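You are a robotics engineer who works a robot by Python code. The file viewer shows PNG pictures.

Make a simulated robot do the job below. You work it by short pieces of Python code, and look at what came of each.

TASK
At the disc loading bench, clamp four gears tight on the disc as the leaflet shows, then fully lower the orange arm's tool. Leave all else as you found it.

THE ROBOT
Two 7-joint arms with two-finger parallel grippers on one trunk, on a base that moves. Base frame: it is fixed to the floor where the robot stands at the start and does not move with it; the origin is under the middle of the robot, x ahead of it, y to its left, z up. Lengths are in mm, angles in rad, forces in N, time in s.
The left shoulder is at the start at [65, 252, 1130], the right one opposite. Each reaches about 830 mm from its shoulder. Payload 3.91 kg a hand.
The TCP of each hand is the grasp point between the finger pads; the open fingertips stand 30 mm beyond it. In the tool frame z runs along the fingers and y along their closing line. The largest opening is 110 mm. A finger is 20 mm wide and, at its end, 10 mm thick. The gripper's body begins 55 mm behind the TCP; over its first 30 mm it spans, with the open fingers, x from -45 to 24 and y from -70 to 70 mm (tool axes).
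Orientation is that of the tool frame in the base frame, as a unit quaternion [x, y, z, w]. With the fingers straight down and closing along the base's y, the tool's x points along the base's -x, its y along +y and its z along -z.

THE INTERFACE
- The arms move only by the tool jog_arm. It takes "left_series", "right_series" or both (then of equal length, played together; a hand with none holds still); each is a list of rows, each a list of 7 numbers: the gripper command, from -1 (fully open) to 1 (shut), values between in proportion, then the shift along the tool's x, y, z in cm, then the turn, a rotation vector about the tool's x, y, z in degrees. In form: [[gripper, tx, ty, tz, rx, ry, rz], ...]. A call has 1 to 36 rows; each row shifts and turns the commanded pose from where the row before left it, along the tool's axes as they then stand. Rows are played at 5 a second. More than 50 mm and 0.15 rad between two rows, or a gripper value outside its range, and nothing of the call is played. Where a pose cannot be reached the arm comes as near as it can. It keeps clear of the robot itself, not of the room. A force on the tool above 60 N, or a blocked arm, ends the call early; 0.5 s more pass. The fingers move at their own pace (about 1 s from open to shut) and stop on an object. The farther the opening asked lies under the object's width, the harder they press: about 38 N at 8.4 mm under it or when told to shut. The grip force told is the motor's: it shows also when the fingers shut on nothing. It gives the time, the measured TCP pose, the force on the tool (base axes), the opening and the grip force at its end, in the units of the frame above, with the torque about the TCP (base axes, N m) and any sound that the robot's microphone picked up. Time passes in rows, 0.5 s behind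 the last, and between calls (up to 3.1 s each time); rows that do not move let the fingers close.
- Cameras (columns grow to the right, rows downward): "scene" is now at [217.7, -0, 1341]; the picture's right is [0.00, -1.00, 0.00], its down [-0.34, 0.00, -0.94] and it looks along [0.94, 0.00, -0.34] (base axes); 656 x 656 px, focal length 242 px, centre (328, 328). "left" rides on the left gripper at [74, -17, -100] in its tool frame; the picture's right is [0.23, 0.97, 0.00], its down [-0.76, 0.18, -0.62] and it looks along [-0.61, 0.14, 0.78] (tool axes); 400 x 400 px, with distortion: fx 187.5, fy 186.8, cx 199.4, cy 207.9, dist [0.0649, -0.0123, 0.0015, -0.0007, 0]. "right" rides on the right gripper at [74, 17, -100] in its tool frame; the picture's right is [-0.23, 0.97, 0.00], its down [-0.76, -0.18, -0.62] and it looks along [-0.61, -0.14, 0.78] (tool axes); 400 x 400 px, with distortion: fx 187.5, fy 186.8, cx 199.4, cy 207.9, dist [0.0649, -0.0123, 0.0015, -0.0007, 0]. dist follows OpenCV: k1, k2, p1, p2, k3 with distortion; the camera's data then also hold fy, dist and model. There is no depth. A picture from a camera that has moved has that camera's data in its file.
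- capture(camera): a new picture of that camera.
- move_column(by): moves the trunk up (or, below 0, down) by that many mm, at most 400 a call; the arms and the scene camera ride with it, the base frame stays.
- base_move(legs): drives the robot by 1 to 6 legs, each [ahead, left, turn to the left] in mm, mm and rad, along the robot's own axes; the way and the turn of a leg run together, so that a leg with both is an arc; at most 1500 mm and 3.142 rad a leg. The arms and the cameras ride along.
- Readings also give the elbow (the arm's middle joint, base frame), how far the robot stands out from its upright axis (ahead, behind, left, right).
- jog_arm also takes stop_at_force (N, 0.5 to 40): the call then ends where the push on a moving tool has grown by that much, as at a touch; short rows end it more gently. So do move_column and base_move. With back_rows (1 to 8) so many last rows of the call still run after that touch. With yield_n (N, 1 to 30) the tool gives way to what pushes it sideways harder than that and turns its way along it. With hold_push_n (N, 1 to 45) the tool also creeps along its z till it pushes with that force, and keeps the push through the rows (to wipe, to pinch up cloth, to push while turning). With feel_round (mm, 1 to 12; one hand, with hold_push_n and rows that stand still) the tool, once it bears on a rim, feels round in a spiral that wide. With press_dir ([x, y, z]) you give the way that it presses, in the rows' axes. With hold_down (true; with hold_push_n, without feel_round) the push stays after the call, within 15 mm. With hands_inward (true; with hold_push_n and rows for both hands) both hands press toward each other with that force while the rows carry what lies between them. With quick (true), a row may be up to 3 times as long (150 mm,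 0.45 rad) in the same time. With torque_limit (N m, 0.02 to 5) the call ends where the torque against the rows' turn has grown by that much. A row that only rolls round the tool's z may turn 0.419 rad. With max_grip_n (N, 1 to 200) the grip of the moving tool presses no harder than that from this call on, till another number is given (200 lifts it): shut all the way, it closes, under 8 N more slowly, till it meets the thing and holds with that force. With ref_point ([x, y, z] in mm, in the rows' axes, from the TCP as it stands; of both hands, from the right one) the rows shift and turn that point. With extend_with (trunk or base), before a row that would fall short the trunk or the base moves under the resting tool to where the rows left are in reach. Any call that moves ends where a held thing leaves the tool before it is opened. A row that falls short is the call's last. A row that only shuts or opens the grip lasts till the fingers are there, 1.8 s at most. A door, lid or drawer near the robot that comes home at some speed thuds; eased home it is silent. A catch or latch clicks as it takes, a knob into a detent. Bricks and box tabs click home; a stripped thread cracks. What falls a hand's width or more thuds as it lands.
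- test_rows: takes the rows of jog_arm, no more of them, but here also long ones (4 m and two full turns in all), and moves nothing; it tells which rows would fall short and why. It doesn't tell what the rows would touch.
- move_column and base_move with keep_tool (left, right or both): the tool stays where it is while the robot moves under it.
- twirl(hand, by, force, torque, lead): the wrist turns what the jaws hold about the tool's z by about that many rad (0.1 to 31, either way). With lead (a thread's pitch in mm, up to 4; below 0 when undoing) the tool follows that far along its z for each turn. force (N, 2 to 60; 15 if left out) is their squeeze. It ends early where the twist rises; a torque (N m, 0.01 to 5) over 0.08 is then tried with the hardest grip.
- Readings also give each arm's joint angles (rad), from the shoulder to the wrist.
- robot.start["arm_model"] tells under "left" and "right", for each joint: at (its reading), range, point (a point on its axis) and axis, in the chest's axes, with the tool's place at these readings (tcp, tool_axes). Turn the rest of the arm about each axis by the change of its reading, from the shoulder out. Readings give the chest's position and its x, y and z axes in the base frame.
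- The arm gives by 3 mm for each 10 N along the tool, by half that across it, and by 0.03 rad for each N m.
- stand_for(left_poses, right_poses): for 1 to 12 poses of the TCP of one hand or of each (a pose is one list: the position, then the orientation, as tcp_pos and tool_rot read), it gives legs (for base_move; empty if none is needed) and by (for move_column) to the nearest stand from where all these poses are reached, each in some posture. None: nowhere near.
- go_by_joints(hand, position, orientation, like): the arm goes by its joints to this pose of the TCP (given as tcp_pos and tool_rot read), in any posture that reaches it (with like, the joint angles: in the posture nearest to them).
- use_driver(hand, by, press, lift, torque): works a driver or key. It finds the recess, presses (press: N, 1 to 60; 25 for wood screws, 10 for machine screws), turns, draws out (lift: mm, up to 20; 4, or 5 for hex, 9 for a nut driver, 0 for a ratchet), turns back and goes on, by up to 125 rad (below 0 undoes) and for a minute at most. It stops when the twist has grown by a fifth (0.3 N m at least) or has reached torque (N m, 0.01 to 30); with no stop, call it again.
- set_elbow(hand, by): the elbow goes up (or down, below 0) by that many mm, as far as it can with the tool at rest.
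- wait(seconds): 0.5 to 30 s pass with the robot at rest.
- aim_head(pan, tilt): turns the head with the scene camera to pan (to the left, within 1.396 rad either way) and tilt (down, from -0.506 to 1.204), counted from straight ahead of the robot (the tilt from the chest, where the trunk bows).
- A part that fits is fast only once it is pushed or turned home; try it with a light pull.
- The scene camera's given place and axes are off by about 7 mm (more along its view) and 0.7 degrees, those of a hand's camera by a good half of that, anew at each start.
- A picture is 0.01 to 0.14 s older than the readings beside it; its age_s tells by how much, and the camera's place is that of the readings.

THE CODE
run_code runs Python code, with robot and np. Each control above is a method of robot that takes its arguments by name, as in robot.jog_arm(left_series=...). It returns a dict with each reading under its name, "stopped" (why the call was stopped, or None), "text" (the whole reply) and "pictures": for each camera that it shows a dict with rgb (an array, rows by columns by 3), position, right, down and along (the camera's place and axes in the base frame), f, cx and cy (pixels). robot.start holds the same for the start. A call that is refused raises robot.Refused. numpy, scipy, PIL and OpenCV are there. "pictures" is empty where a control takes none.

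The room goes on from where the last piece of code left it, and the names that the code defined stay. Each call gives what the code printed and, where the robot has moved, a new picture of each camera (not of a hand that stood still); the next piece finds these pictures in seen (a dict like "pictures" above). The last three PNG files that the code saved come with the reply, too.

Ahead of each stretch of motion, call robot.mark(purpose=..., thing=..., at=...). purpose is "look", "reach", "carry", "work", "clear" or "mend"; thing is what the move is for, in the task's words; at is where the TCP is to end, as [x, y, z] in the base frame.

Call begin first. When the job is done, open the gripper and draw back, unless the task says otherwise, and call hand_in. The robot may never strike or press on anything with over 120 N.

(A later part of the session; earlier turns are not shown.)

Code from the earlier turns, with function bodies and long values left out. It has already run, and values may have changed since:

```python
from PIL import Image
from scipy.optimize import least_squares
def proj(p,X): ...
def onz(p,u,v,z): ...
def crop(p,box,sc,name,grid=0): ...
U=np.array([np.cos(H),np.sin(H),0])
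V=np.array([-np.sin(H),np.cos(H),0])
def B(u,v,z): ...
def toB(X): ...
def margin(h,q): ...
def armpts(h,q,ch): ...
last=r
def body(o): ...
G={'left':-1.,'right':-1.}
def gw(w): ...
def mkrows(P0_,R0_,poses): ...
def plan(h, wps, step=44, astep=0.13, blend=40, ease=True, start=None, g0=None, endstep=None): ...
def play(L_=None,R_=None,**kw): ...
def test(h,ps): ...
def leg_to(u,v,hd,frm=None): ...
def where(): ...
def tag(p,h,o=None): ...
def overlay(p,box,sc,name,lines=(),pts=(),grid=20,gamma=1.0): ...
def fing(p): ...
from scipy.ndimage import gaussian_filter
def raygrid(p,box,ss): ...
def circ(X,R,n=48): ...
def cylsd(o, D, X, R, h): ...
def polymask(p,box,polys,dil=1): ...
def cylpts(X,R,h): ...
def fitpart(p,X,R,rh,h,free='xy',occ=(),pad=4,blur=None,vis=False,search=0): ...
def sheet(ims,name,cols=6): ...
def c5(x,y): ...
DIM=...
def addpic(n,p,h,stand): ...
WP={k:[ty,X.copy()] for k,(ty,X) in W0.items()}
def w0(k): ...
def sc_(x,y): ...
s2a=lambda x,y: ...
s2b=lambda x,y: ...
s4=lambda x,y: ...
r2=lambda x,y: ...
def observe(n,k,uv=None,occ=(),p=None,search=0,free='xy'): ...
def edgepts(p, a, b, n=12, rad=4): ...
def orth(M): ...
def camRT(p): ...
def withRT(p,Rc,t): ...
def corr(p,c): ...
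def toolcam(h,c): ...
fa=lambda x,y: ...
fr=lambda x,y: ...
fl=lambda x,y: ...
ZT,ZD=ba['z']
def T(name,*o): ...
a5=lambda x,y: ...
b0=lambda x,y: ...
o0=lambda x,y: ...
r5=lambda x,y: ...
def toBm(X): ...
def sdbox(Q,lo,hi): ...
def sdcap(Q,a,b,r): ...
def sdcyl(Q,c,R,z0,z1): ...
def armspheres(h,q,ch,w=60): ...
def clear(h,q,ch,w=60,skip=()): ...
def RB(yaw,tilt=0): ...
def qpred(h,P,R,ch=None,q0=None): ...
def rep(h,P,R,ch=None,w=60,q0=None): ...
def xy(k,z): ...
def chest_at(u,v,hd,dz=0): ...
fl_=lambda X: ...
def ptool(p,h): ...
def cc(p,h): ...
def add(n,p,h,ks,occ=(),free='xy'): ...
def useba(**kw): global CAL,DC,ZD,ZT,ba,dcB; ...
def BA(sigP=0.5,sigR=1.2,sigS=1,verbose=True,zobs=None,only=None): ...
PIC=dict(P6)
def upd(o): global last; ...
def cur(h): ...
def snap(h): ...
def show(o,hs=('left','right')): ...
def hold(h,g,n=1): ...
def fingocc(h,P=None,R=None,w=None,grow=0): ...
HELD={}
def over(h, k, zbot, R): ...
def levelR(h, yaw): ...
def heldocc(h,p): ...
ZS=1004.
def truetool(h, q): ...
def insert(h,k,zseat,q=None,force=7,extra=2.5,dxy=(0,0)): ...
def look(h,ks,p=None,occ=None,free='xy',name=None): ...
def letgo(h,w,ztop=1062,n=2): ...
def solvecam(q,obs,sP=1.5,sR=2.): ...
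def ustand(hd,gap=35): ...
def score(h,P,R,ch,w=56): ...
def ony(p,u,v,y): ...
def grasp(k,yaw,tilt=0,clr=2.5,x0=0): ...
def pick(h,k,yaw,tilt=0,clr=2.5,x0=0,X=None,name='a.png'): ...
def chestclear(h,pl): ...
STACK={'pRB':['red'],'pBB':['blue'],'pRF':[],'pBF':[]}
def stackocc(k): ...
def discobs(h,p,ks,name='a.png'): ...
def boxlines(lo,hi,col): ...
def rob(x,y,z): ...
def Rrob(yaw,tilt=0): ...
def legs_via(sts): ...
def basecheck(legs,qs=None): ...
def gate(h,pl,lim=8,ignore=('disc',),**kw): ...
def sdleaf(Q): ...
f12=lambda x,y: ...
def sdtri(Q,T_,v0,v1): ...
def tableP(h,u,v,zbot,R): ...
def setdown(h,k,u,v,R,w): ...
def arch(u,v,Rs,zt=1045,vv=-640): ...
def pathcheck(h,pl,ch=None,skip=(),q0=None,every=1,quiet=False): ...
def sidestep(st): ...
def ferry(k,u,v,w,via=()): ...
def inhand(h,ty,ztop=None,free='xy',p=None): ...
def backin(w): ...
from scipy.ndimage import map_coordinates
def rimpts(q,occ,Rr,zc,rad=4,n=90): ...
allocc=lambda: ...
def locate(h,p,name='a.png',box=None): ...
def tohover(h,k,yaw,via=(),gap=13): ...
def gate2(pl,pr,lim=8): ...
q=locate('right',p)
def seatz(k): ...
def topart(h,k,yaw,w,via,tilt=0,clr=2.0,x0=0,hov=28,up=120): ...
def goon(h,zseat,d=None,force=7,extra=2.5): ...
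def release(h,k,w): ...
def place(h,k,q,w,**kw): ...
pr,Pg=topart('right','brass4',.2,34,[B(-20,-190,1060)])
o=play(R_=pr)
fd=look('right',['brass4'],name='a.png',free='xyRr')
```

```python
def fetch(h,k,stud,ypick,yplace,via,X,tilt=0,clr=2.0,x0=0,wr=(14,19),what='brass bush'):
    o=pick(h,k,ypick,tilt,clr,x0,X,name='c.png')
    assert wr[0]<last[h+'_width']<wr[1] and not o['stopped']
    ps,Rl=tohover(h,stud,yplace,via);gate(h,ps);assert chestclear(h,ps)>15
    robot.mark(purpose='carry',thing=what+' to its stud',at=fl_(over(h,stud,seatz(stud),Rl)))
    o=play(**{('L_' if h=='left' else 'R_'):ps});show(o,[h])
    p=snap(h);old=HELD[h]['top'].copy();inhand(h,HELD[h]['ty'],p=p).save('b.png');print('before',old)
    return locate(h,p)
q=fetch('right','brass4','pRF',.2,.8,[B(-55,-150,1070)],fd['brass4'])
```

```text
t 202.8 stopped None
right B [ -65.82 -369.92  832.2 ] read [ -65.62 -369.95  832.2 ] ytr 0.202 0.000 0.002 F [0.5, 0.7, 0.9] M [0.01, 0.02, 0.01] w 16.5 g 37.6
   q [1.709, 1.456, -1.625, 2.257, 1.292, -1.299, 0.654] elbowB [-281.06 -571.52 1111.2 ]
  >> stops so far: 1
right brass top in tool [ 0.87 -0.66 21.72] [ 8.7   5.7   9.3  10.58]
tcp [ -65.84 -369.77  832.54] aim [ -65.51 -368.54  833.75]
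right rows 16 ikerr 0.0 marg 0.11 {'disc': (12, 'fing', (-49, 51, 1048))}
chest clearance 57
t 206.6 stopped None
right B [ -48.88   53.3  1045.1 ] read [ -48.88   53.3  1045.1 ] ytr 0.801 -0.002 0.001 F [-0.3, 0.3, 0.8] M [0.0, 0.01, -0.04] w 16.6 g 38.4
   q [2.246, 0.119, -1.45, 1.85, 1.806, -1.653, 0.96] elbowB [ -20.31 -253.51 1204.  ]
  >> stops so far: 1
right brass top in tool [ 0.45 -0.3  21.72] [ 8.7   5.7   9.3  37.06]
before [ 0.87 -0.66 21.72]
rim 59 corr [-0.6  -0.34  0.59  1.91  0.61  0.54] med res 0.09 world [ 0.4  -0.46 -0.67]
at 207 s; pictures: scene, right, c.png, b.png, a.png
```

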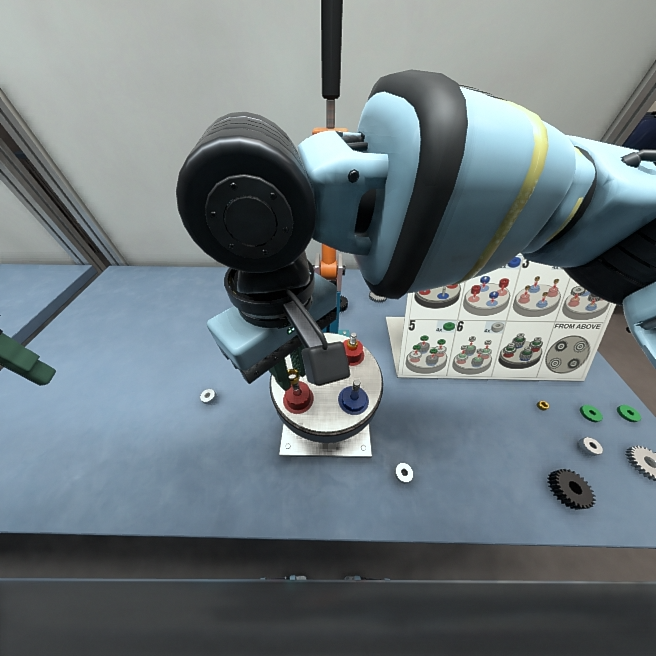

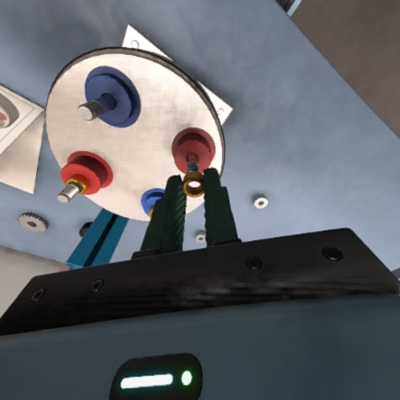

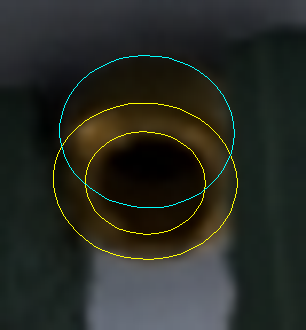

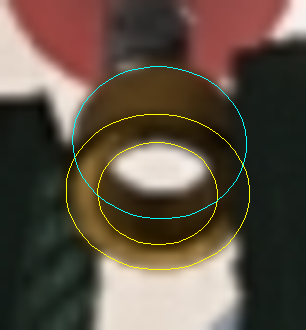

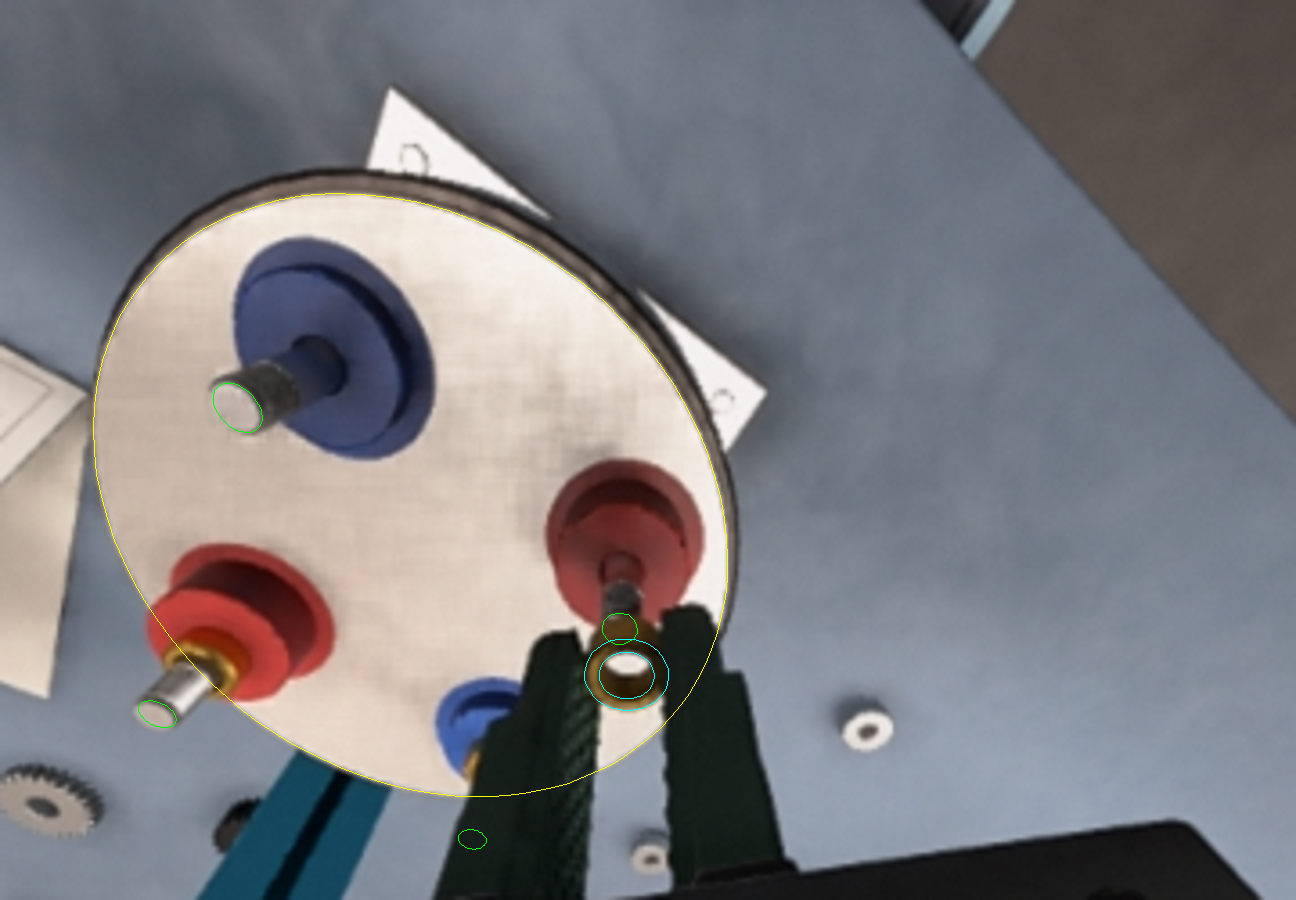

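```python
_ins=insert
def insert(h,*a,**kw):
    HELD[h]['top'][1]={'right':-.1,'left':.1}[h];return _ins(h,*a,**kw)
place('right','pRF',q,30)
pr,Pg=topart('right','brass3',.1,34,[B(-45,-200,1060)],up=130)
gate('right',pr)
robot.mark(purpose='reach',thing='fourth brass bush',at=fl_(Pg))
o=play(R_=pr);show(o,['right']);fd=look('right',['brass3'],name='a.png',free='xyRr')
```

```text
shift [ 0.66 -2.23 -6.12] turn [ 6.21 -1.98 -0.  ]
t 209.3 stopped stopped in row 9 (right hand): the force on the tool changed by as much as was asked; the commanded pose now lies on the row's line, as far along as the tool got
right B [ -47.88   51.94 1003.3 ] read [ -47.88   51.94 1003.3 ] ytr 0.801 0.005 0.004 F [-0.1, 0.2, 1.2] M [0.04, -0.01, 0.01] w 16.6 g 38.0
   q [2.176, 0.133, -1.506, 1.89, 1.721, -1.6, 0.972] elbowB [ -16.68 -254.26 1180.2 ]
  >> stops so far: 1
  >> stopped in row 9 (right hand): the force on the tool changed by as much as was asked; the commanded pose now lies on the row's line, as far along as the tool got
bottom at [-48.12  51.71 972.28] seat 972.021499940974
right rows 18 ikerr 0.0 marg 0.25 {'disc': (-13, 'fing', (-47, 51, 1023)), 'leaf': (54, 'fing', (10, -443, 861))}
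t 213.9 stopped None
right B [   8.67 -445.19  865.6 ] read [   8.67 -445.19  865.6 ] ytr 0.103 -0.000 0.000 F [0.2, -0.2, 0.0] M [-0.01, -0.01, -0.01] w 34.2 g 0.0
   q [1.765, 1.421, -1.515, 1.918, 1.456, -1.381, 0.415] elbowB [-267.58 -567.99 1115.6 ]
  >> stops so far: 1
right brass3 B [   9.92 -444.4   810.82] moved [-0.28 -1.21  0.  ] [ 9.02  5.62  9.3  10.54]
at 214 s; pictures: scene, right, a.png
```

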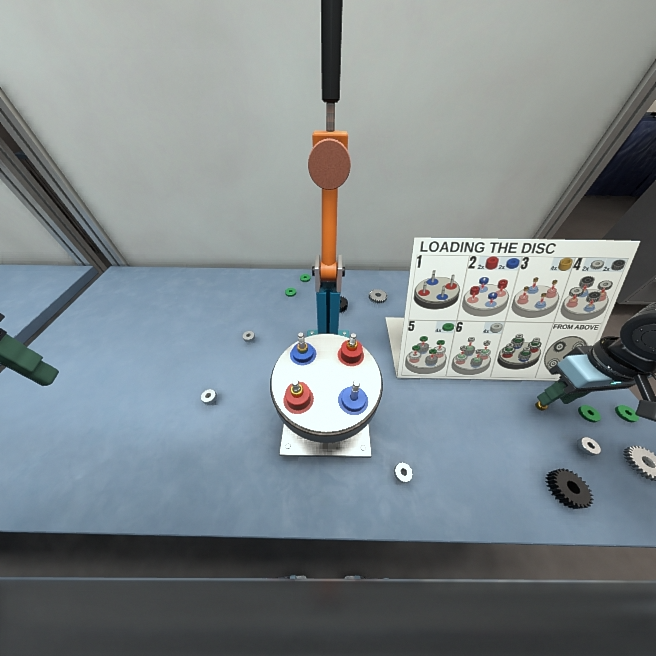

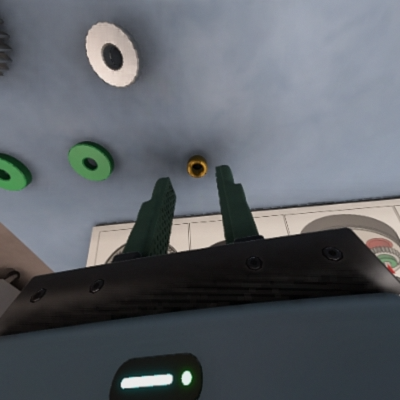

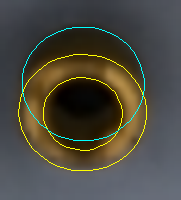

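```python
q=fetch('right','brass3','pBF',.1,.8,[B(-35,-200,1070)],fd['brass3'])
```

```text
t 216.4 stopped None
right B [  11.78 -442.02  832.6 ] read [  11.79 -441.92  832.6 ] ytr 0.103 -0.000 0.000 F [-0.7, 0.6, 0.2] M [0.0, -0.03, 0.0] w 16.7 g 37.9
   q [1.703, 1.389, -1.538, 1.888, 1.415, -1.307, 0.426] elbowB [-260.35 -568.28 1106.9 ]
  >> stops so far: 1
right brass top in tool [ 1.71 -1.5  22.88] [ 8.7   5.7   9.3  11.03]
tcp [  11.04 -442.64  833.7 ] aim [   9.92 -444.4   833.75]
right rows 16 ikerr 0.0 marg 0.19 {'leaf': (49, 'fing', (11, -442, 852)), 'disc': (13, 'fing', (-49, -28, 1049))}
chest clearance 62
t 220.0 stopped None
right B [ -48.3  -28.5 1047.7] read [ -48.3  -28.5 1047.7] ytr 0.797 0.004 -0.002 F [-0.2, -0.5, -0.7] M [0.04, 0.0, -0.03] w 16.7 g 37.6
   q [2.21, 0.368, -1.415, 2.056, 1.812, -1.682, 0.927] elbowB [ -32.02 -332.35 1195.1 ]
  >> stops so far: 1
right brass top in tool [ 0.95 -0.26 22.88] [ 8.7   5.7   9.3  44.66]
before [ 1.71 -1.5  22.88]
rim 49 corr [-0.37  0.62  0.62 -0.15 -0.74 -0.48] med res 0.09 world [ 0.93  0.16 -0.1 ]
at 220 s; pictures: scene, right, c.png, b.png, a.png
```

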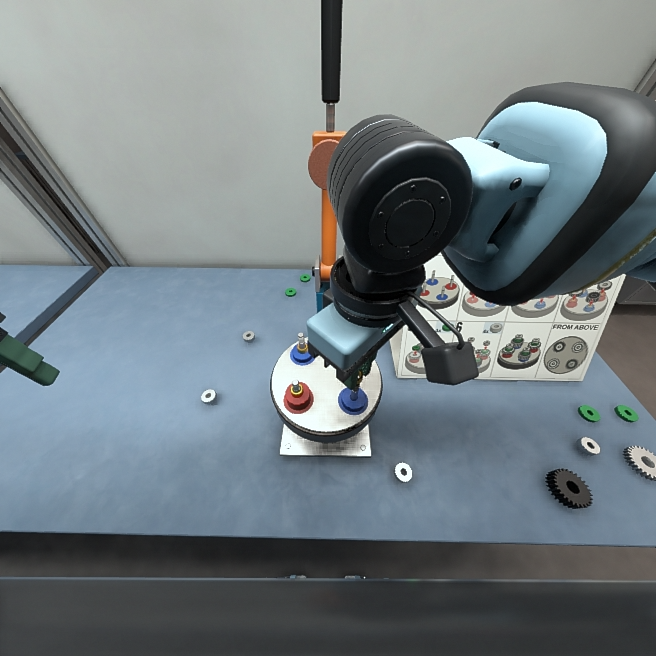

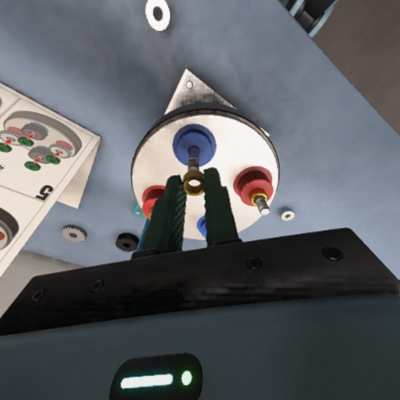

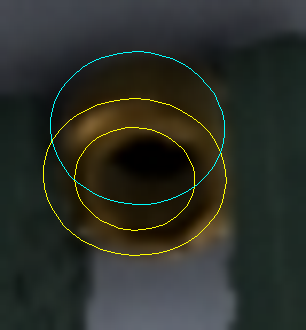

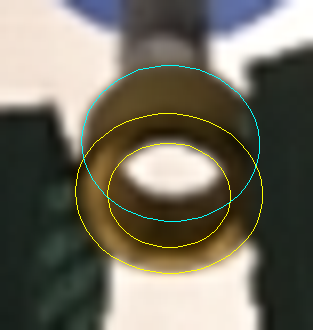

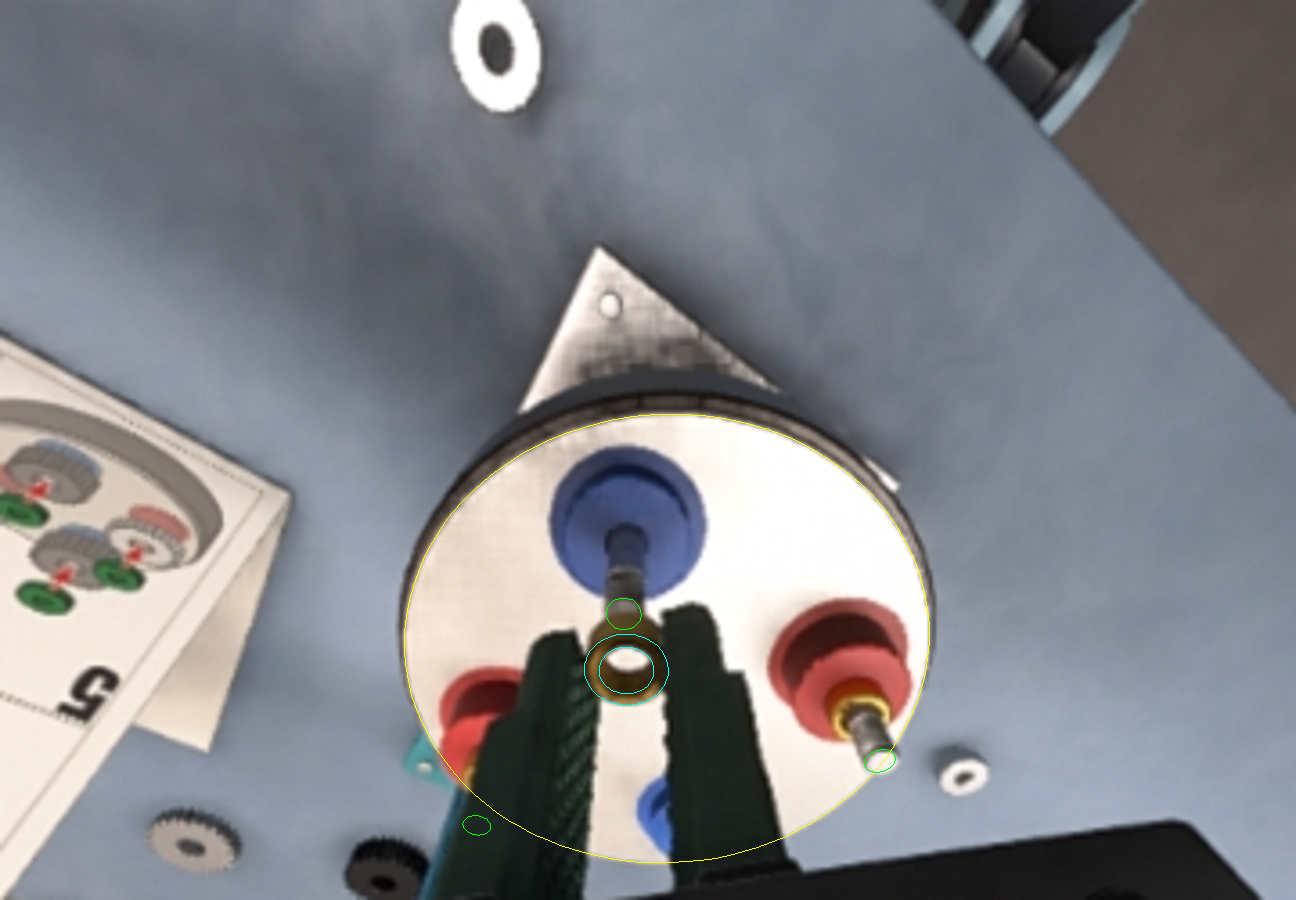

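```python
place('right','pBF',q,30)
pr,Pg=topart('right','blackR',.1,74,[B(-85,-220,1050)],clr=3,hov=36)
gate('right',pr);assert chestclear('right',pr)>15
robot.mark(purpose='reach',thing='near black gear',at=fl_(Pg))
o=play(R_=pr);show(o,['right']);fd=look('right',['blackR'],name='a.png',free='xyRr')
crop(snap('scene'),(260,320,400,440),8,'b.png')
```

```text
shift [-1.06 -2.03 -8.2 ] turn [-1.06  0.31 -0.  ]
t 223.1 stopped stopped in row 11 (right hand): the force on the tool changed by as much as was asked; the commanded pose now lies on the row's line, as far along as the tool got
right B [-49.78 -29.59 996.  ] read [-49.78 -29.59 996.  ] ytr 0.797 0.004 -0.002 F [-0.5, 0.0, -0.3] M [0.01, 0.0, -0.02] w 16.7 g 38.1
   q [2.131, 0.382, -1.504, 2.103, 1.695, -1.611, 0.939] elbowB [ -29.68 -338.26 1167.9 ]
  >> stops so far: 1
  >> stopped in row 11 (right hand): the force on the tool changed by as much as was asked; the commanded pose now lies on the row's line, as far along as the tool got
bottom at [-50.28 -30.31 963.81] seat 961.8214999409739
right rows 17 ikerr 3.1 marg 0.00 {'disc': (-21, 'fing', (-49, -29, 1014))}
Traceback (most recent call last):
  File "code87", line 4, in <module>
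    gate('right',pr);assert chestclear('right',pr)>15
    ~~~~^^^^^^^^^^^^
  File "code52", line 5, in gate
    if bad or 'every row' not in t: raise RuntimeError(str(bad)+t)
                                    ^^^^^^^^^^^^^^^^^^^^^^^^^^^^^^
RuntimeError: {}right hand would fall short: row 11 (row 11: joint 4 at its end (1 is at the shoulder); short by 11.0 mm and 0.0 rad; another posture of the arm reaches the last pose; with extend_with the robot looks for a place from which the rows are in reach)
at 224 s; pictures: scene, right
```

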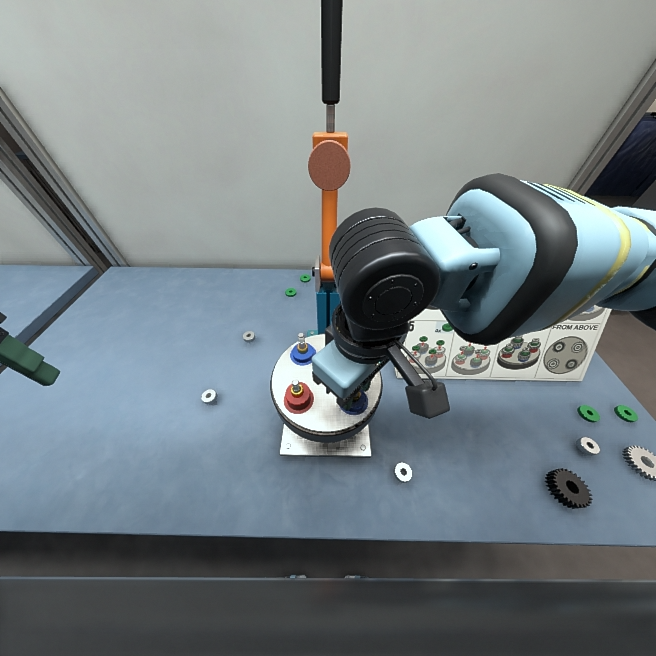

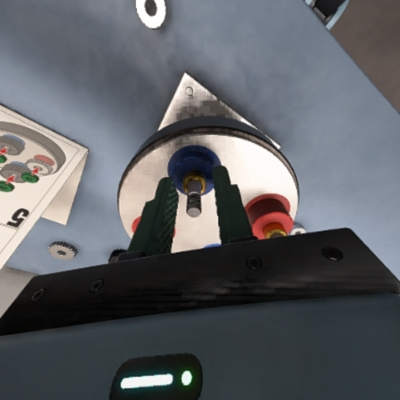

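```python
P,R=cur('right');Pg,Rg=grasp('blackR',.1,0,3)
pr=plan('right',[(np.r_[P[:2],1068],),(B(-55,-220,1045),Rg,gw(74)),(B(-100,-390,935),),(Pg+[0,0,60],),(Pg+[0,0,36],)],blend=45)
gate('right',pr);assert chestclear('right',pr)>15
robot.mark(purpose='reach',thing='near black gear',at=fl_(Pg))
o=play(R_=pr);show(o,['right']);fd=look('right',['blackR'],name='a.png',free='xyRr')
crop(snap('scene'),(260,320,400,440),8,'b.png')
```

```text
right rows 16 ikerr 0.0 marg 0.05 {'disc': (-20, 'fing', (-49, -29, 1015))}
chest clearance 37
t 227.2 stopped None
right B [-137.9  -403.22  870.5 ] read [-137.9  -403.22  870.5 ] ytr 0.099 -0.004 0.002 F [-0.5, -1.0, 0.3] M [0.0, 0.03, 0.0] w 73.7 g 0.0
   q [1.85, 1.778, -1.676, 2.461, 1.363, -1.353, 0.613] elbowB [-382.85 -577.17 1133.9 ]
  >> stops so far: 1
right blackR B [-139.62 -401.84  821.69] moved [-2.19  0.47  0.  ] [27.37  9.85 20.   10.86]
at 227 s; pictures: scene, right, a.png, b.png
```

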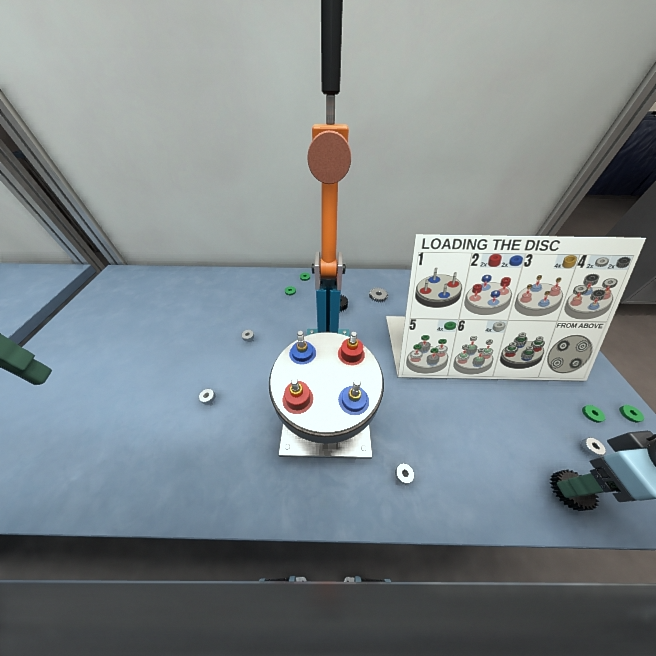

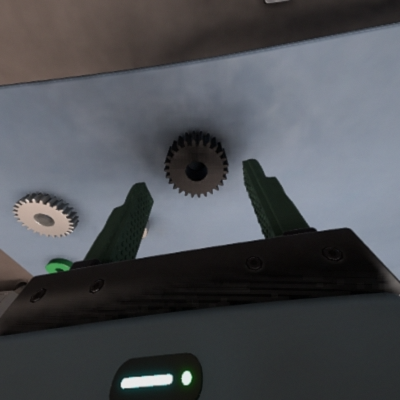

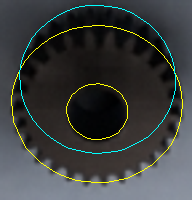

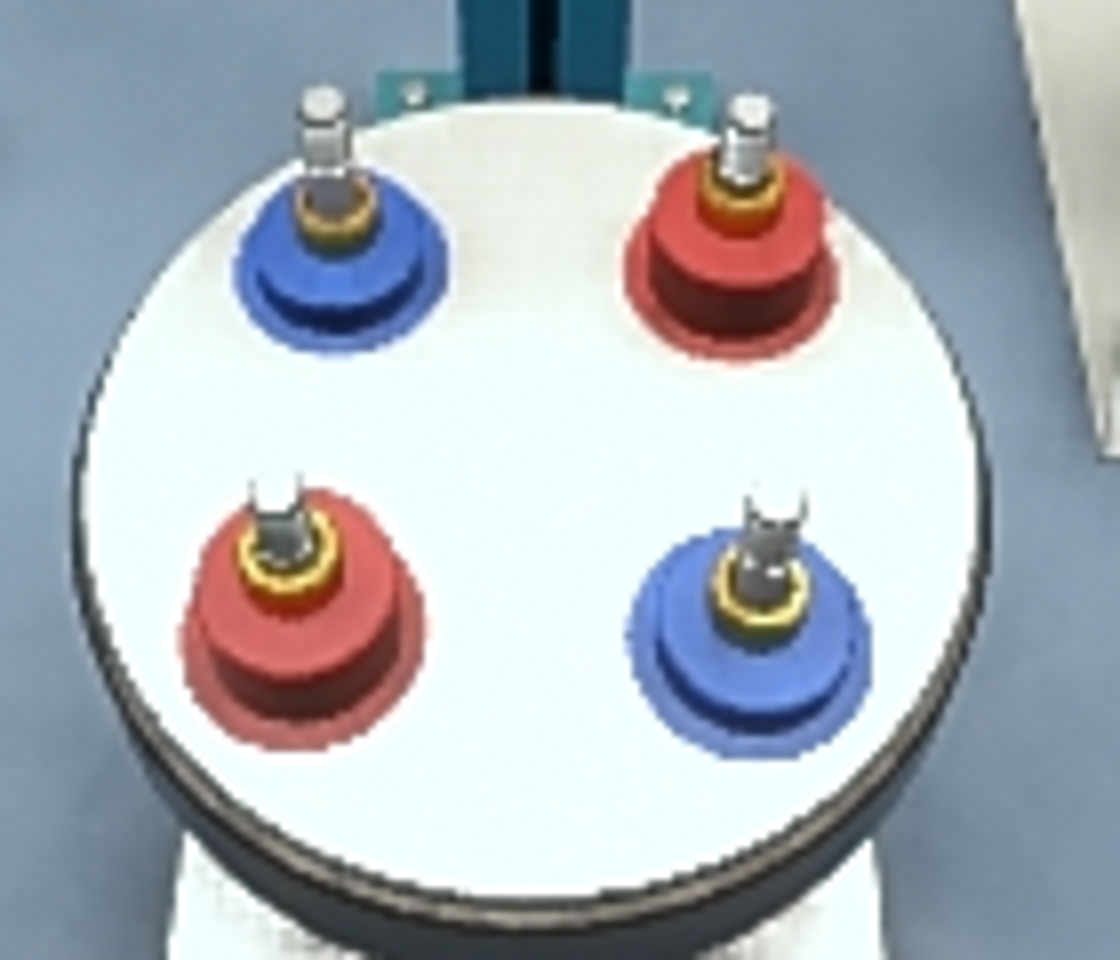

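```python
def holefit(q,X,r,rad=3.5,n=48,occ=(),sign=1,freeR=True,vis=None):
    # edge fit of a horizontal circle; sign=+1: brighter outside
    g=np.sqrt(q['rgb'].astype(float).mean(2));X=np.array(X,float);N=g.shape[0]
    m=polymask(q,(0,0,N,N),occ,dil=2) if len(occ) else np.zeros((N,N),bool)
    for it in range(3):
        pts=[];ws=[]
        for a in np.linspace(0,2*np.pi,n,endpoint=False):
            e=np.array([np.cos(a),np.sin(a),0]);c,c2,c3=proj(q,[X+r*e,X+(r+1)*e,X+r*e+[-e[1],e[0],0]])
            if c.min()<5 or c.max()>N-6 or m[int(c[1]),int(c[0])]: continue
            t=(c3-c)/np.linalg.norm(c3-c);nn=np.array([-t[1],t[0]]);nn*=np.sign(nn@(c2-c))
            ss=np.arange(-rad,rad+.01,.25);pr_=np.mean([map_coordinates(g,(c+ss[:,None]*nn+k*t)[:,::-1].T,order=1) for k in(-1,0,1)],0)
            d=np.gradient(gaussian_filter(pr_,2));d=d*sign if sign else np.abs(d);i=np.argmax(d)
            if d[i]<=0.02 or i<2 or i>len(ss)-3: continue
            w=np.maximum(d-d[i]*.4,0)*(np.abs(ss-ss[i])<=1.25);pts.append(onz(q,*(c+nn*(w@ss)/w.sum()),X[2]));ws.append(min(d[i],.2))
        pts=np.array(pts);ws=np.sqrt(np.array(ws)/max(ws))
        o_=least_squares(lambda c:np.r_[ws*(np.linalg.norm(pts[:,:2]-c[:2],axis=1)-c[2]),(c[2]-r)*(.1 if freeR else 100)],[X[0],X[1],r],loss='soft_l1',f_scale=.25)
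        X[:2]=o_.x[:2];r=o_.x[2];rad=max(2,rad-1)
    print('circle',toB(X),'r %.2f'%r,'n',len(pts),'med %.2f'%np.median(np.abs(o_.fun)))
    if vis:
        c=proj(q,X)[0];b=tuple(int(x) for x in(c[0]-48,c[1]-48,c[0]+48,c[1]+48));overlay(q,b,7,vis,[(circ(X,r),'yellow'),(circ(X,28.5),'cyan')],[(a,'red') for a in pts[::4]],grid=0,gamma=.6)
    return X,r
Xg,r_=holefit(cc(PIC['right'],'right'),fd['blackR'],9.6,vis='a.png');print(toB(WP['blackR'][1]))
```

```text
circle [-138.48 -402.05  821.69] r 9.28 n 48 med 0.07
[-137.43 -402.31  821.69]
at 227 s; pictures: a.png
```

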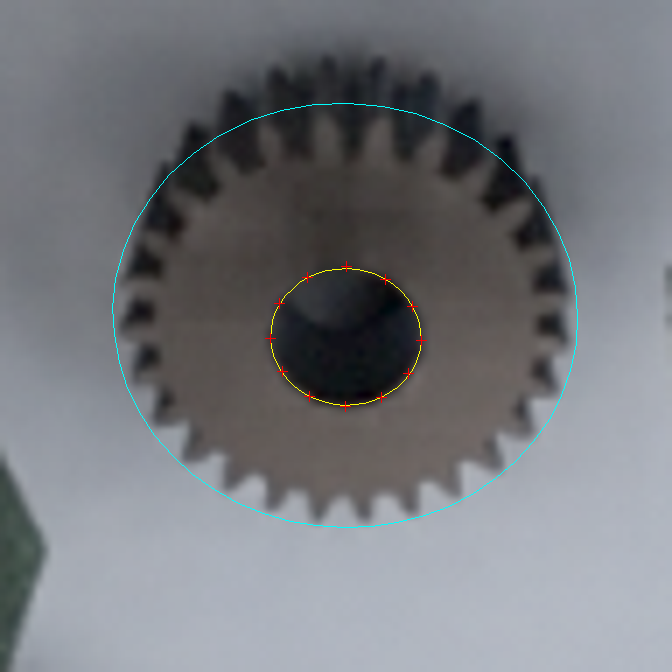

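```python
DIM['black']=(27.3,9.3,20);DIM['white']=(27.3,9.3,10)
_inh=inhand
def inhand(h,ty,ztop=None,free='xy',p=None):
    if ty not in('black','white'): return _inh(h,ty,ztop,free,p)
    p=p or snap(h);P,R=ptool(p,h);q=cc(p,h)
    if ztop is None: X=P+R.apply(HELD[h]['top'])
    else:
        d=R.apply([0,0,1]);X=P+d*(ztop-P[2])/d[2]
        if 'guess' in GUESS: X=GUESS.pop('guess')
    X,r_=holefit(q,X,9.3,sign=1 if ty=='black' else 0,vis='_h.png');t=R.inv().apply(X-P);print(h,ty,'top in tool',t)
    HELD[h]=dict(ty=ty,top=t,axis=R.inv().apply([0,0,-1]) if ztop is not None else HELD[h]['axis'],h=DIM[ty][2]);return Image.open('_h.png').copy()
GUESS={}
q=fetch('right','blackR','pBF',.1,.8,[B(-100,-390,940),B(-55,-200,1070)],Xg,clr=3,wr=(50,57),what='black gear')
```

```text
t 230.4 stopped None
right B [-136.6  -400.59  835.6 ] read [-136.51 -400.7   835.6 ] ytr 0.099 -0.002 0.002 F [0.3, 0.1, 0.8] M [-0.04, -0.01, 0.0] w 54.9 g 38.4
   q [1.775, 1.73, -1.744, 2.426, 1.257, -1.253, 0.653] elbowB [-365.81 -576.2  1130.9 ]
  >> stops so far: 1
circle [-137.49 -401.61  821.69] r 9.27 n 48 med 0.13
right black top in tool [-0.16 -0.21 13.99]
tcp [-137.63 -401.45  835.68] aim [-138.48 -402.05  834.75]
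right rows 20 ikerr 0.0 marg 0.03 {'disc': (15, 'fing', (-50, -30, 1050))}
chest clearance 59
t 234.8 stopped None
right B [ -47.88  -31.09 1048.1 ] read [ -47.88  -31.09 1048.1 ] ytr 0.794 -0.006 -0.004 F [0.2, -0.5, -3.1] M [-0.02, -0.01, -0.02] w 54.9 g 38.0
   q [2.288, 0.375, -1.452, 2.053, 1.862, -1.653, 0.916] elbowB [ -35.08 -335.83 1205.8 ]
  >> stops so far: 1
circle [ -46.6   -28.97 1033.94] r 8.49 n 46 med 0.33
right black top in tool [-1.42 -0.24 13.98]
before [-0.16 -0.21 13.99]
rim 52 corr [-0.23 -0.55 -0.71  0.33  0.42  0.36] med res 0.14 world [-0.62 -0.67  0.22]
at 235 s; pictures: scene, right, _h.png, b.png, a.png
```

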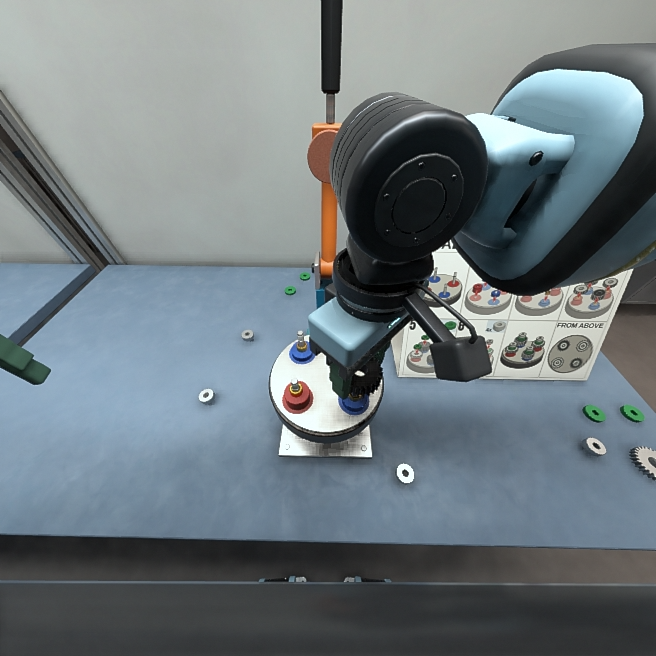

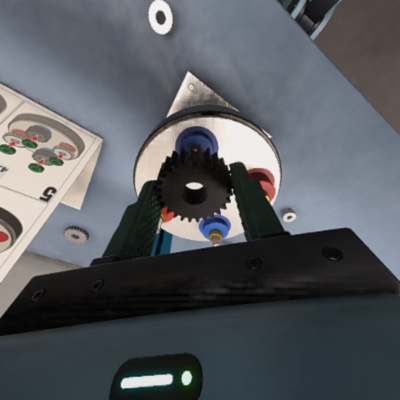

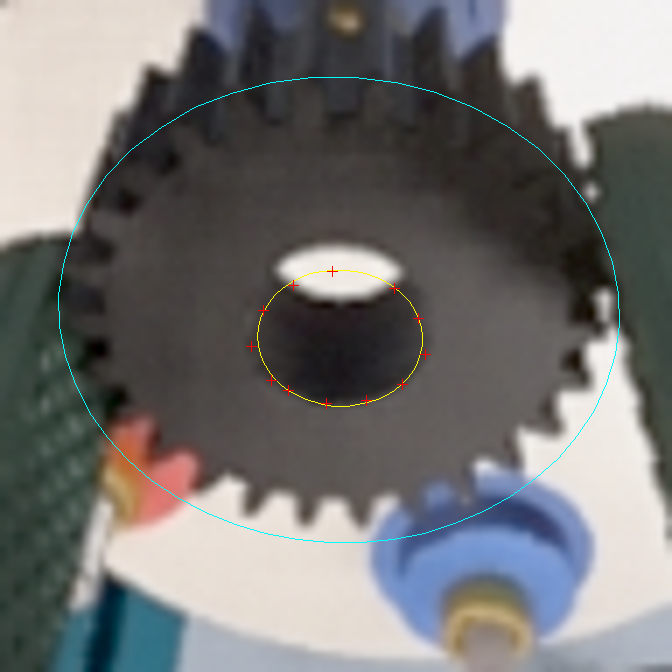

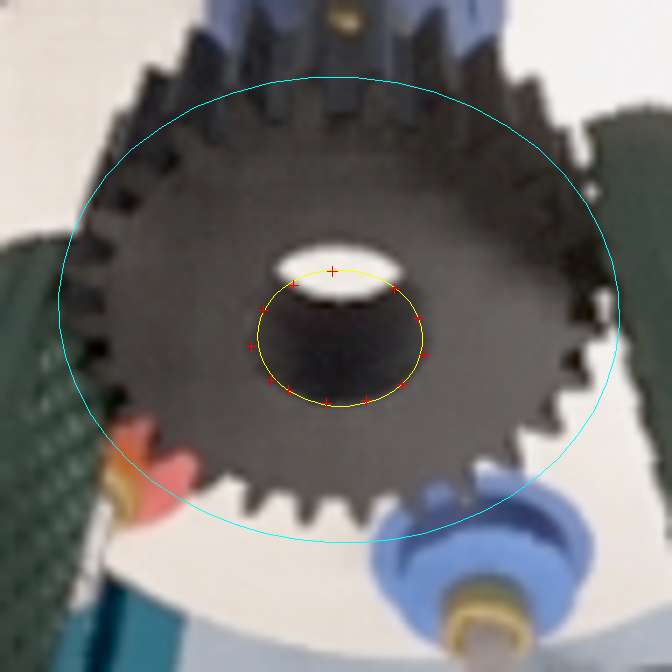

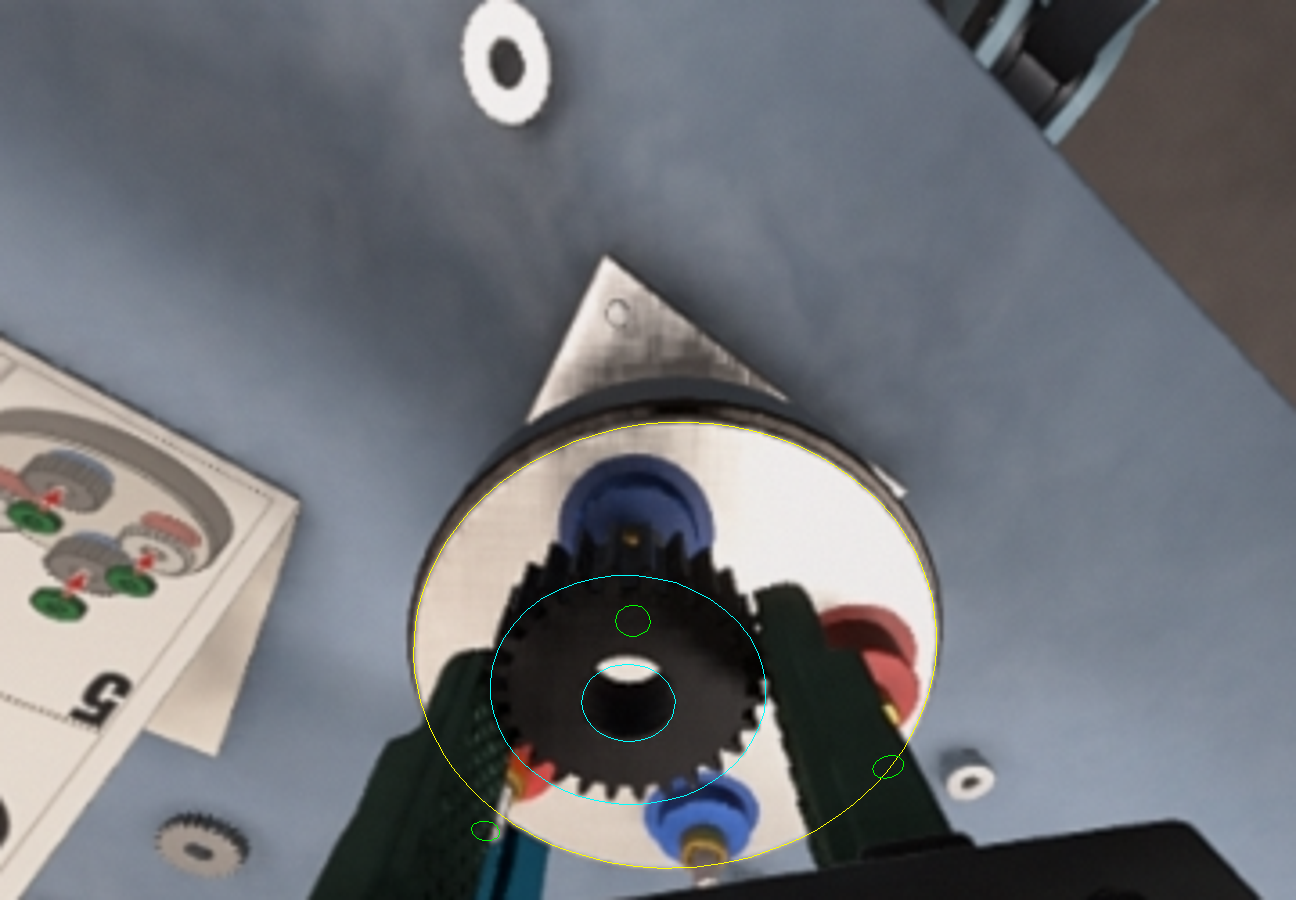

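```python
HELD['right']['top']=np.array([-.16,-.21,13.99]);p=PIC['right'];P,R=ptool(p,'right')
X,r_=holefit(cc(p,'right'),P+R.apply(HELD['right']['top']),9.3,rad=2.5,sign=0,vis='a.png');t=R.inv().apply(X-P);print(t)
assert np.linalg.norm(t-HELD['right']['top'])<.7
o,zb=insert('right','pBF',seatz('pBF'),q,force=6)
```

```text
circle [ -47.68  -29.86 1033.93] r 9.54 n 48 med 0.13
[-0.02 -0.1  13.99]
shift [-1.63 -0.43 -6.12] turn [ 4.32  4.12 -0.  ]
t 237.8 stopped stopped in row 11 (right hand): the force on the tool changed by as much as was asked; the commanded pose now lies on the row's line, as far along as the tool got
right B [-50.53 -31.2  997.5 ] read [-50.53 -31.2  997.5 ] ytr 0.794 0.000 0.004 F [0.3, 0.3, -2.3] M [0.03, -0.01, 0.0] w 54.9 g 37.8
   q [2.196, 0.387, -1.527, 2.107, 1.738, -1.583, 0.939] elbowB [ -31.97 -340.04 1175.9 ]
  >> stops so far: 1
  >> stopped in row 11 (right hand): the force on the tool changed by as much as was asked; the commanded pose now lies on the row's line, as far along as the tool got
bottom at [-50.38 -31.05 963.51] seat 961.8214999409739
at 238 s; pictures: scene, right, a.png
```

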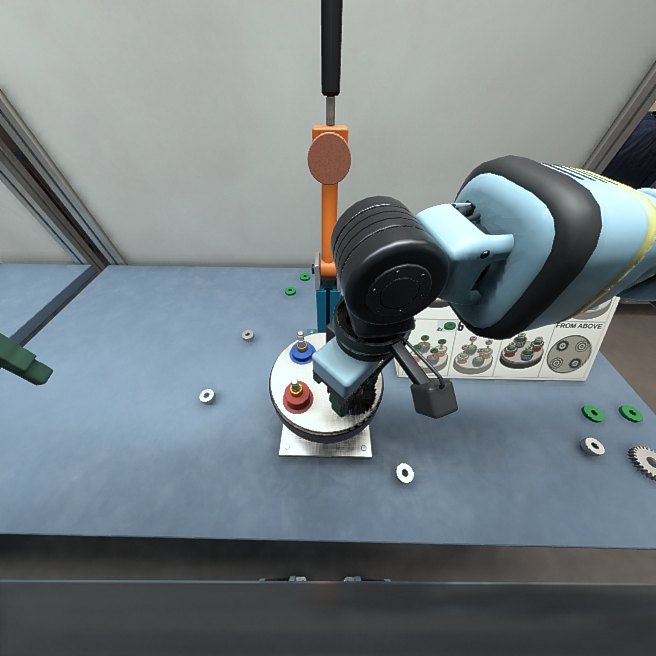

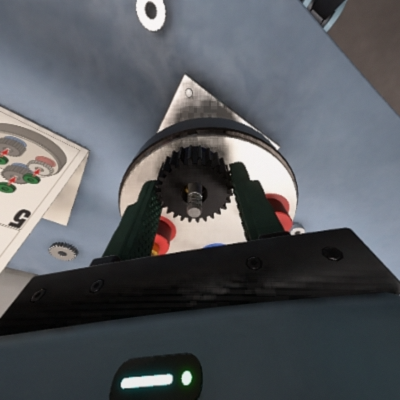

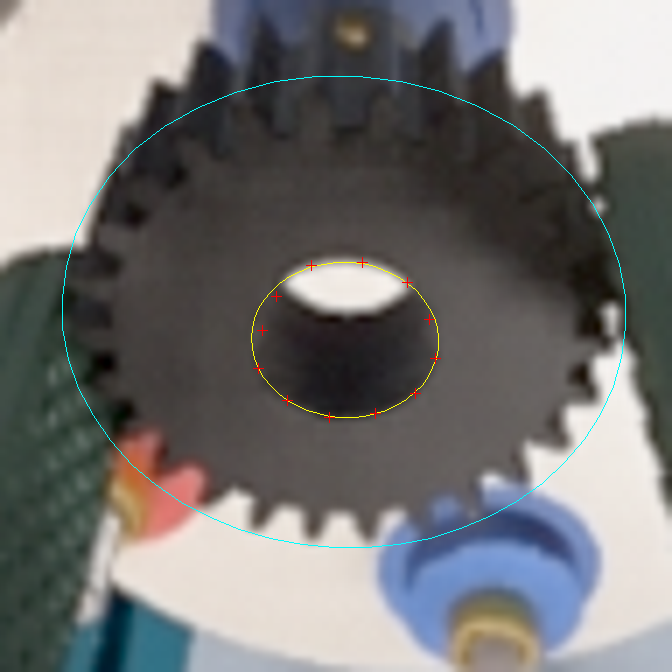

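```python
release('right','pBF',66)
P,R=cur('right');Pg,Rg=grasp('whiteR',0,0,2)
pr=plan('right',[(np.r_[P[:2],1066],),(B(-55,-220,1045),RB(.4),gw(72)),(Pg+[0,0,90]+20*V,Rg),(Pg+[0,0,30],)],blend=45)
gate('right',pr);assert chestclear('right',pr)>15
robot.mark(purpose='reach',thing='near white gear',at=fl_(Pg))
o=play(R_=pr);show(o,['right']);p=snap('right')
Xg,r_=holefit(cc(p,'right'),WP['whiteR'][1],9.3,sign=1,vis='a.png');print(toB(WP['whiteR'][1]))
```

```text
right rows 18 ikerr 0.0 marg 0.14 {'disc': (-16, 'fing', (-50, -31, 1016))}
chest clearance 46
t 242.6 stopped None
right B [ -94.23 -571.94  864.3 ] read [ -94.23 -571.94  864.3 ] ytr 0.004 -0.002 -0.002 F [0.3, 0.1, -0.1] M [-0.02, 0.02, 0.01] w 71.8 g 0.1
   q [1.929, 1.808, -1.695, 1.904, 1.515, -1.333, 0.103] elbowB [-393.91 -575.4  1130.6 ]
  >> stops so far: 1
circle [ -95.98 -572.88  811.88] r 9.09 n 48 med 0.07
[ -95.49 -571.85  811.88]
at 243 s; pictures: scene, right, a.png
```

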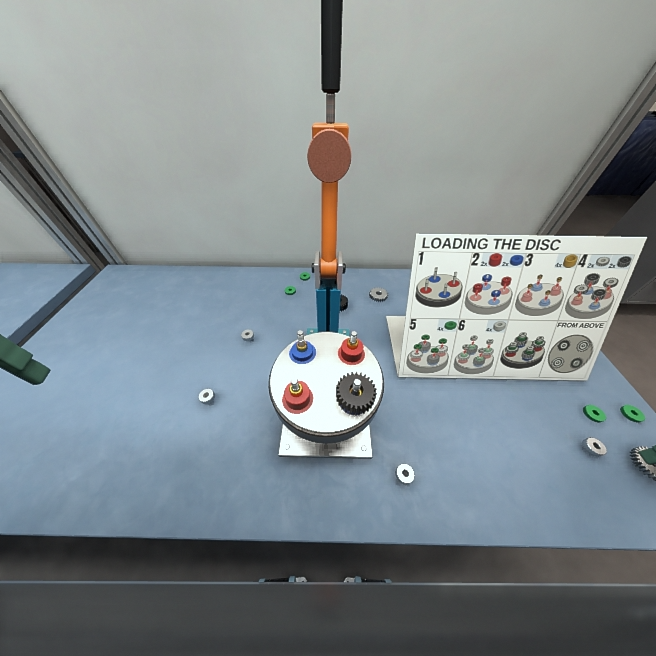

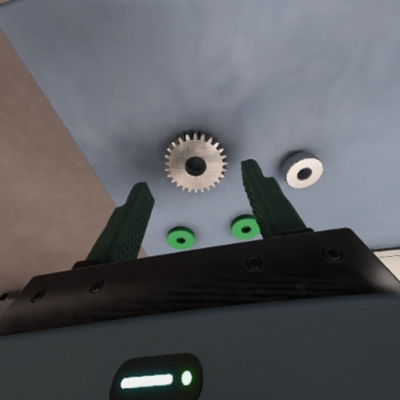

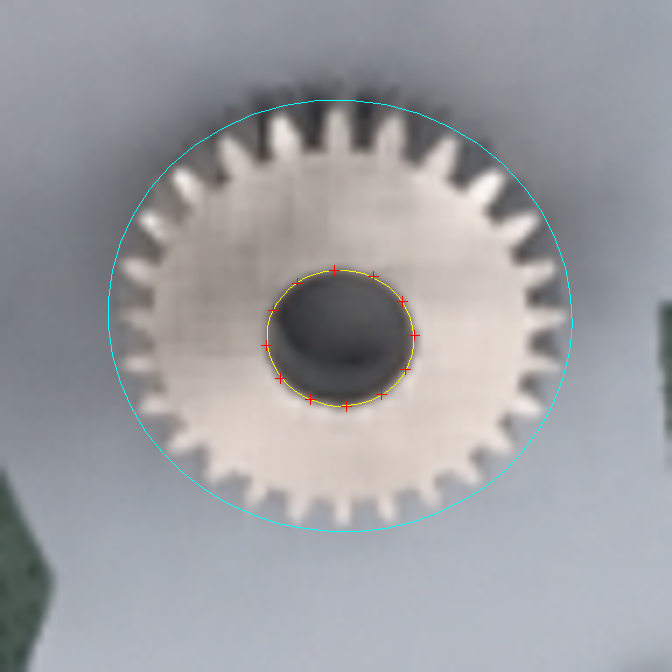

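```python
def toothyaw(q,X,yaw0,bright=True):
    a=np.linspace(0,2*np.pi,560,endpoint=False);g=q['rgb'].astype(float).mean(2)
    uv=proj(q,X+25*(np.cos(a)[:,None]*U+np.sin(a)[:,None]*V));pr_=map_coordinates(g,uv[:,::-1].T,order=1,mode='nearest');pr_=pr_-gaussian_filter(pr_,15,mode='wrap')
    if not bright:
        fw=np.cos(a-np.arctan2((X-q['position'])@V,(X-q['position'])@U))>.2;pr_=-pr_*fw
    F=np.array([(pr_*np.exp(-1j*n*a)).sum() for n in range(20,36)]);n=20+np.argmax(np.abs(F));ph=-np.angle(F[n-20])/n;pitch=2*np.pi/n
    y=ph+pitch/2-np.pi/2;y+=np.round((yaw0-y)/pitch)*pitch;print('teeth',n,'yaw',round(y,3));return y
def inhand(h,ty,ztop=None,free='xy',p=None):
    if ty not in('black','white'): return _inh(h,ty,ztop,free,p)
    p=p or snap(h);P,R=ptool(p,h);q=cc(p,h)
    if ztop is None: X=P+R.apply(HELD[h]['top'])
    else:
        d=R.apply([0,0,1]);X=P+d*(ztop-P[2])/d[2]
        if 'guess' in GUESS: X=GUESS.pop('guess')
    X,r_=holefit(q,X,9.3,rad=3.5 if ztop else 2.5,sign=1 if ztop else 0,vis='b.png');t=R.inv().apply(X-P);print(h,ty,'top in tool',t)
    if ztop is None and np.linalg.norm(t-HELD[h]['top'])>.6: print('DIFFERS, kept the first');t=HELD[h]['top']
    HELD[h]=dict(ty=ty,top=t,axis=R.inv().apply([0,0,-1]) if ztop is not None else HELD[h]['axis'],h=DIM[ty][2]);return Image.open('b.png').copy()
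yw=toothyaw(cc(p,'right'),Xg,0.03)
q=fetch('right','whiteR','pRF',yw,.8,[B(-55,-200,1070)],Xg,clr=2,wr=(50,57),what='white gear')
```

```text
teeth 26 yaw 0.016
t 245.2 stopped None
right B [ -95.73 -572.52  834.8 ] read [ -95.7  -572.33  835.1 ] ytr 0.014 0.004 -0.002 F [-0.8, 0.4, 0.1] M [-0.06, -0.08, -0.03] w 54.6 g 38.3
   q [1.951, 1.794, -1.81, 1.888, 1.489, -1.237, 0.099] elbowB [-388.22 -575.24 1125.9 ]
  >> stops so far: 1
circle [ -95.39 -570.4   811.88] r 9.25 n 48 med 0.04
right white top in tool [-1.22 -0.27 23.7 ]
tcp [ -96.72 -570.26  835.58] aim [ -95.98 -572.88  833.75]
right rows 20 ikerr 0.0 marg 0.15 {'disc': (15, 'fing', (-50, 49, 1050))}
chest clearance 57
t 249.5 stopped None
right B [ -48.15   49.45 1047.2 ] read [ -48.15   49.45 1047.2 ] ytr 0.793 -0.000 0.000 F [-0.4, 0.1, -2.8] M [0.0, 0.04, -0.03] w 54.3 g 37.0
   q [2.325, 0.136, -1.494, 1.852, 1.861, -1.602, 0.948] elbowB [ -25.82 -259.15 1219.6 ]
  >> stops so far: 1
circle [ -47.26   52.62 1025.01] r 9.38 n 48 med 0.07
right white top in tool [-1.28 -0.14 23.7 ]
before [-1.22 -0.27 23.7 ]
rim 38 corr [-1.65 -0.76 -0.2   0.92 -0.33 -0.08] med res 0.08 world [ 0.27 -1.78 -0.32]
at 250 s; pictures: scene, right, c.png, b.png, a.png
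```

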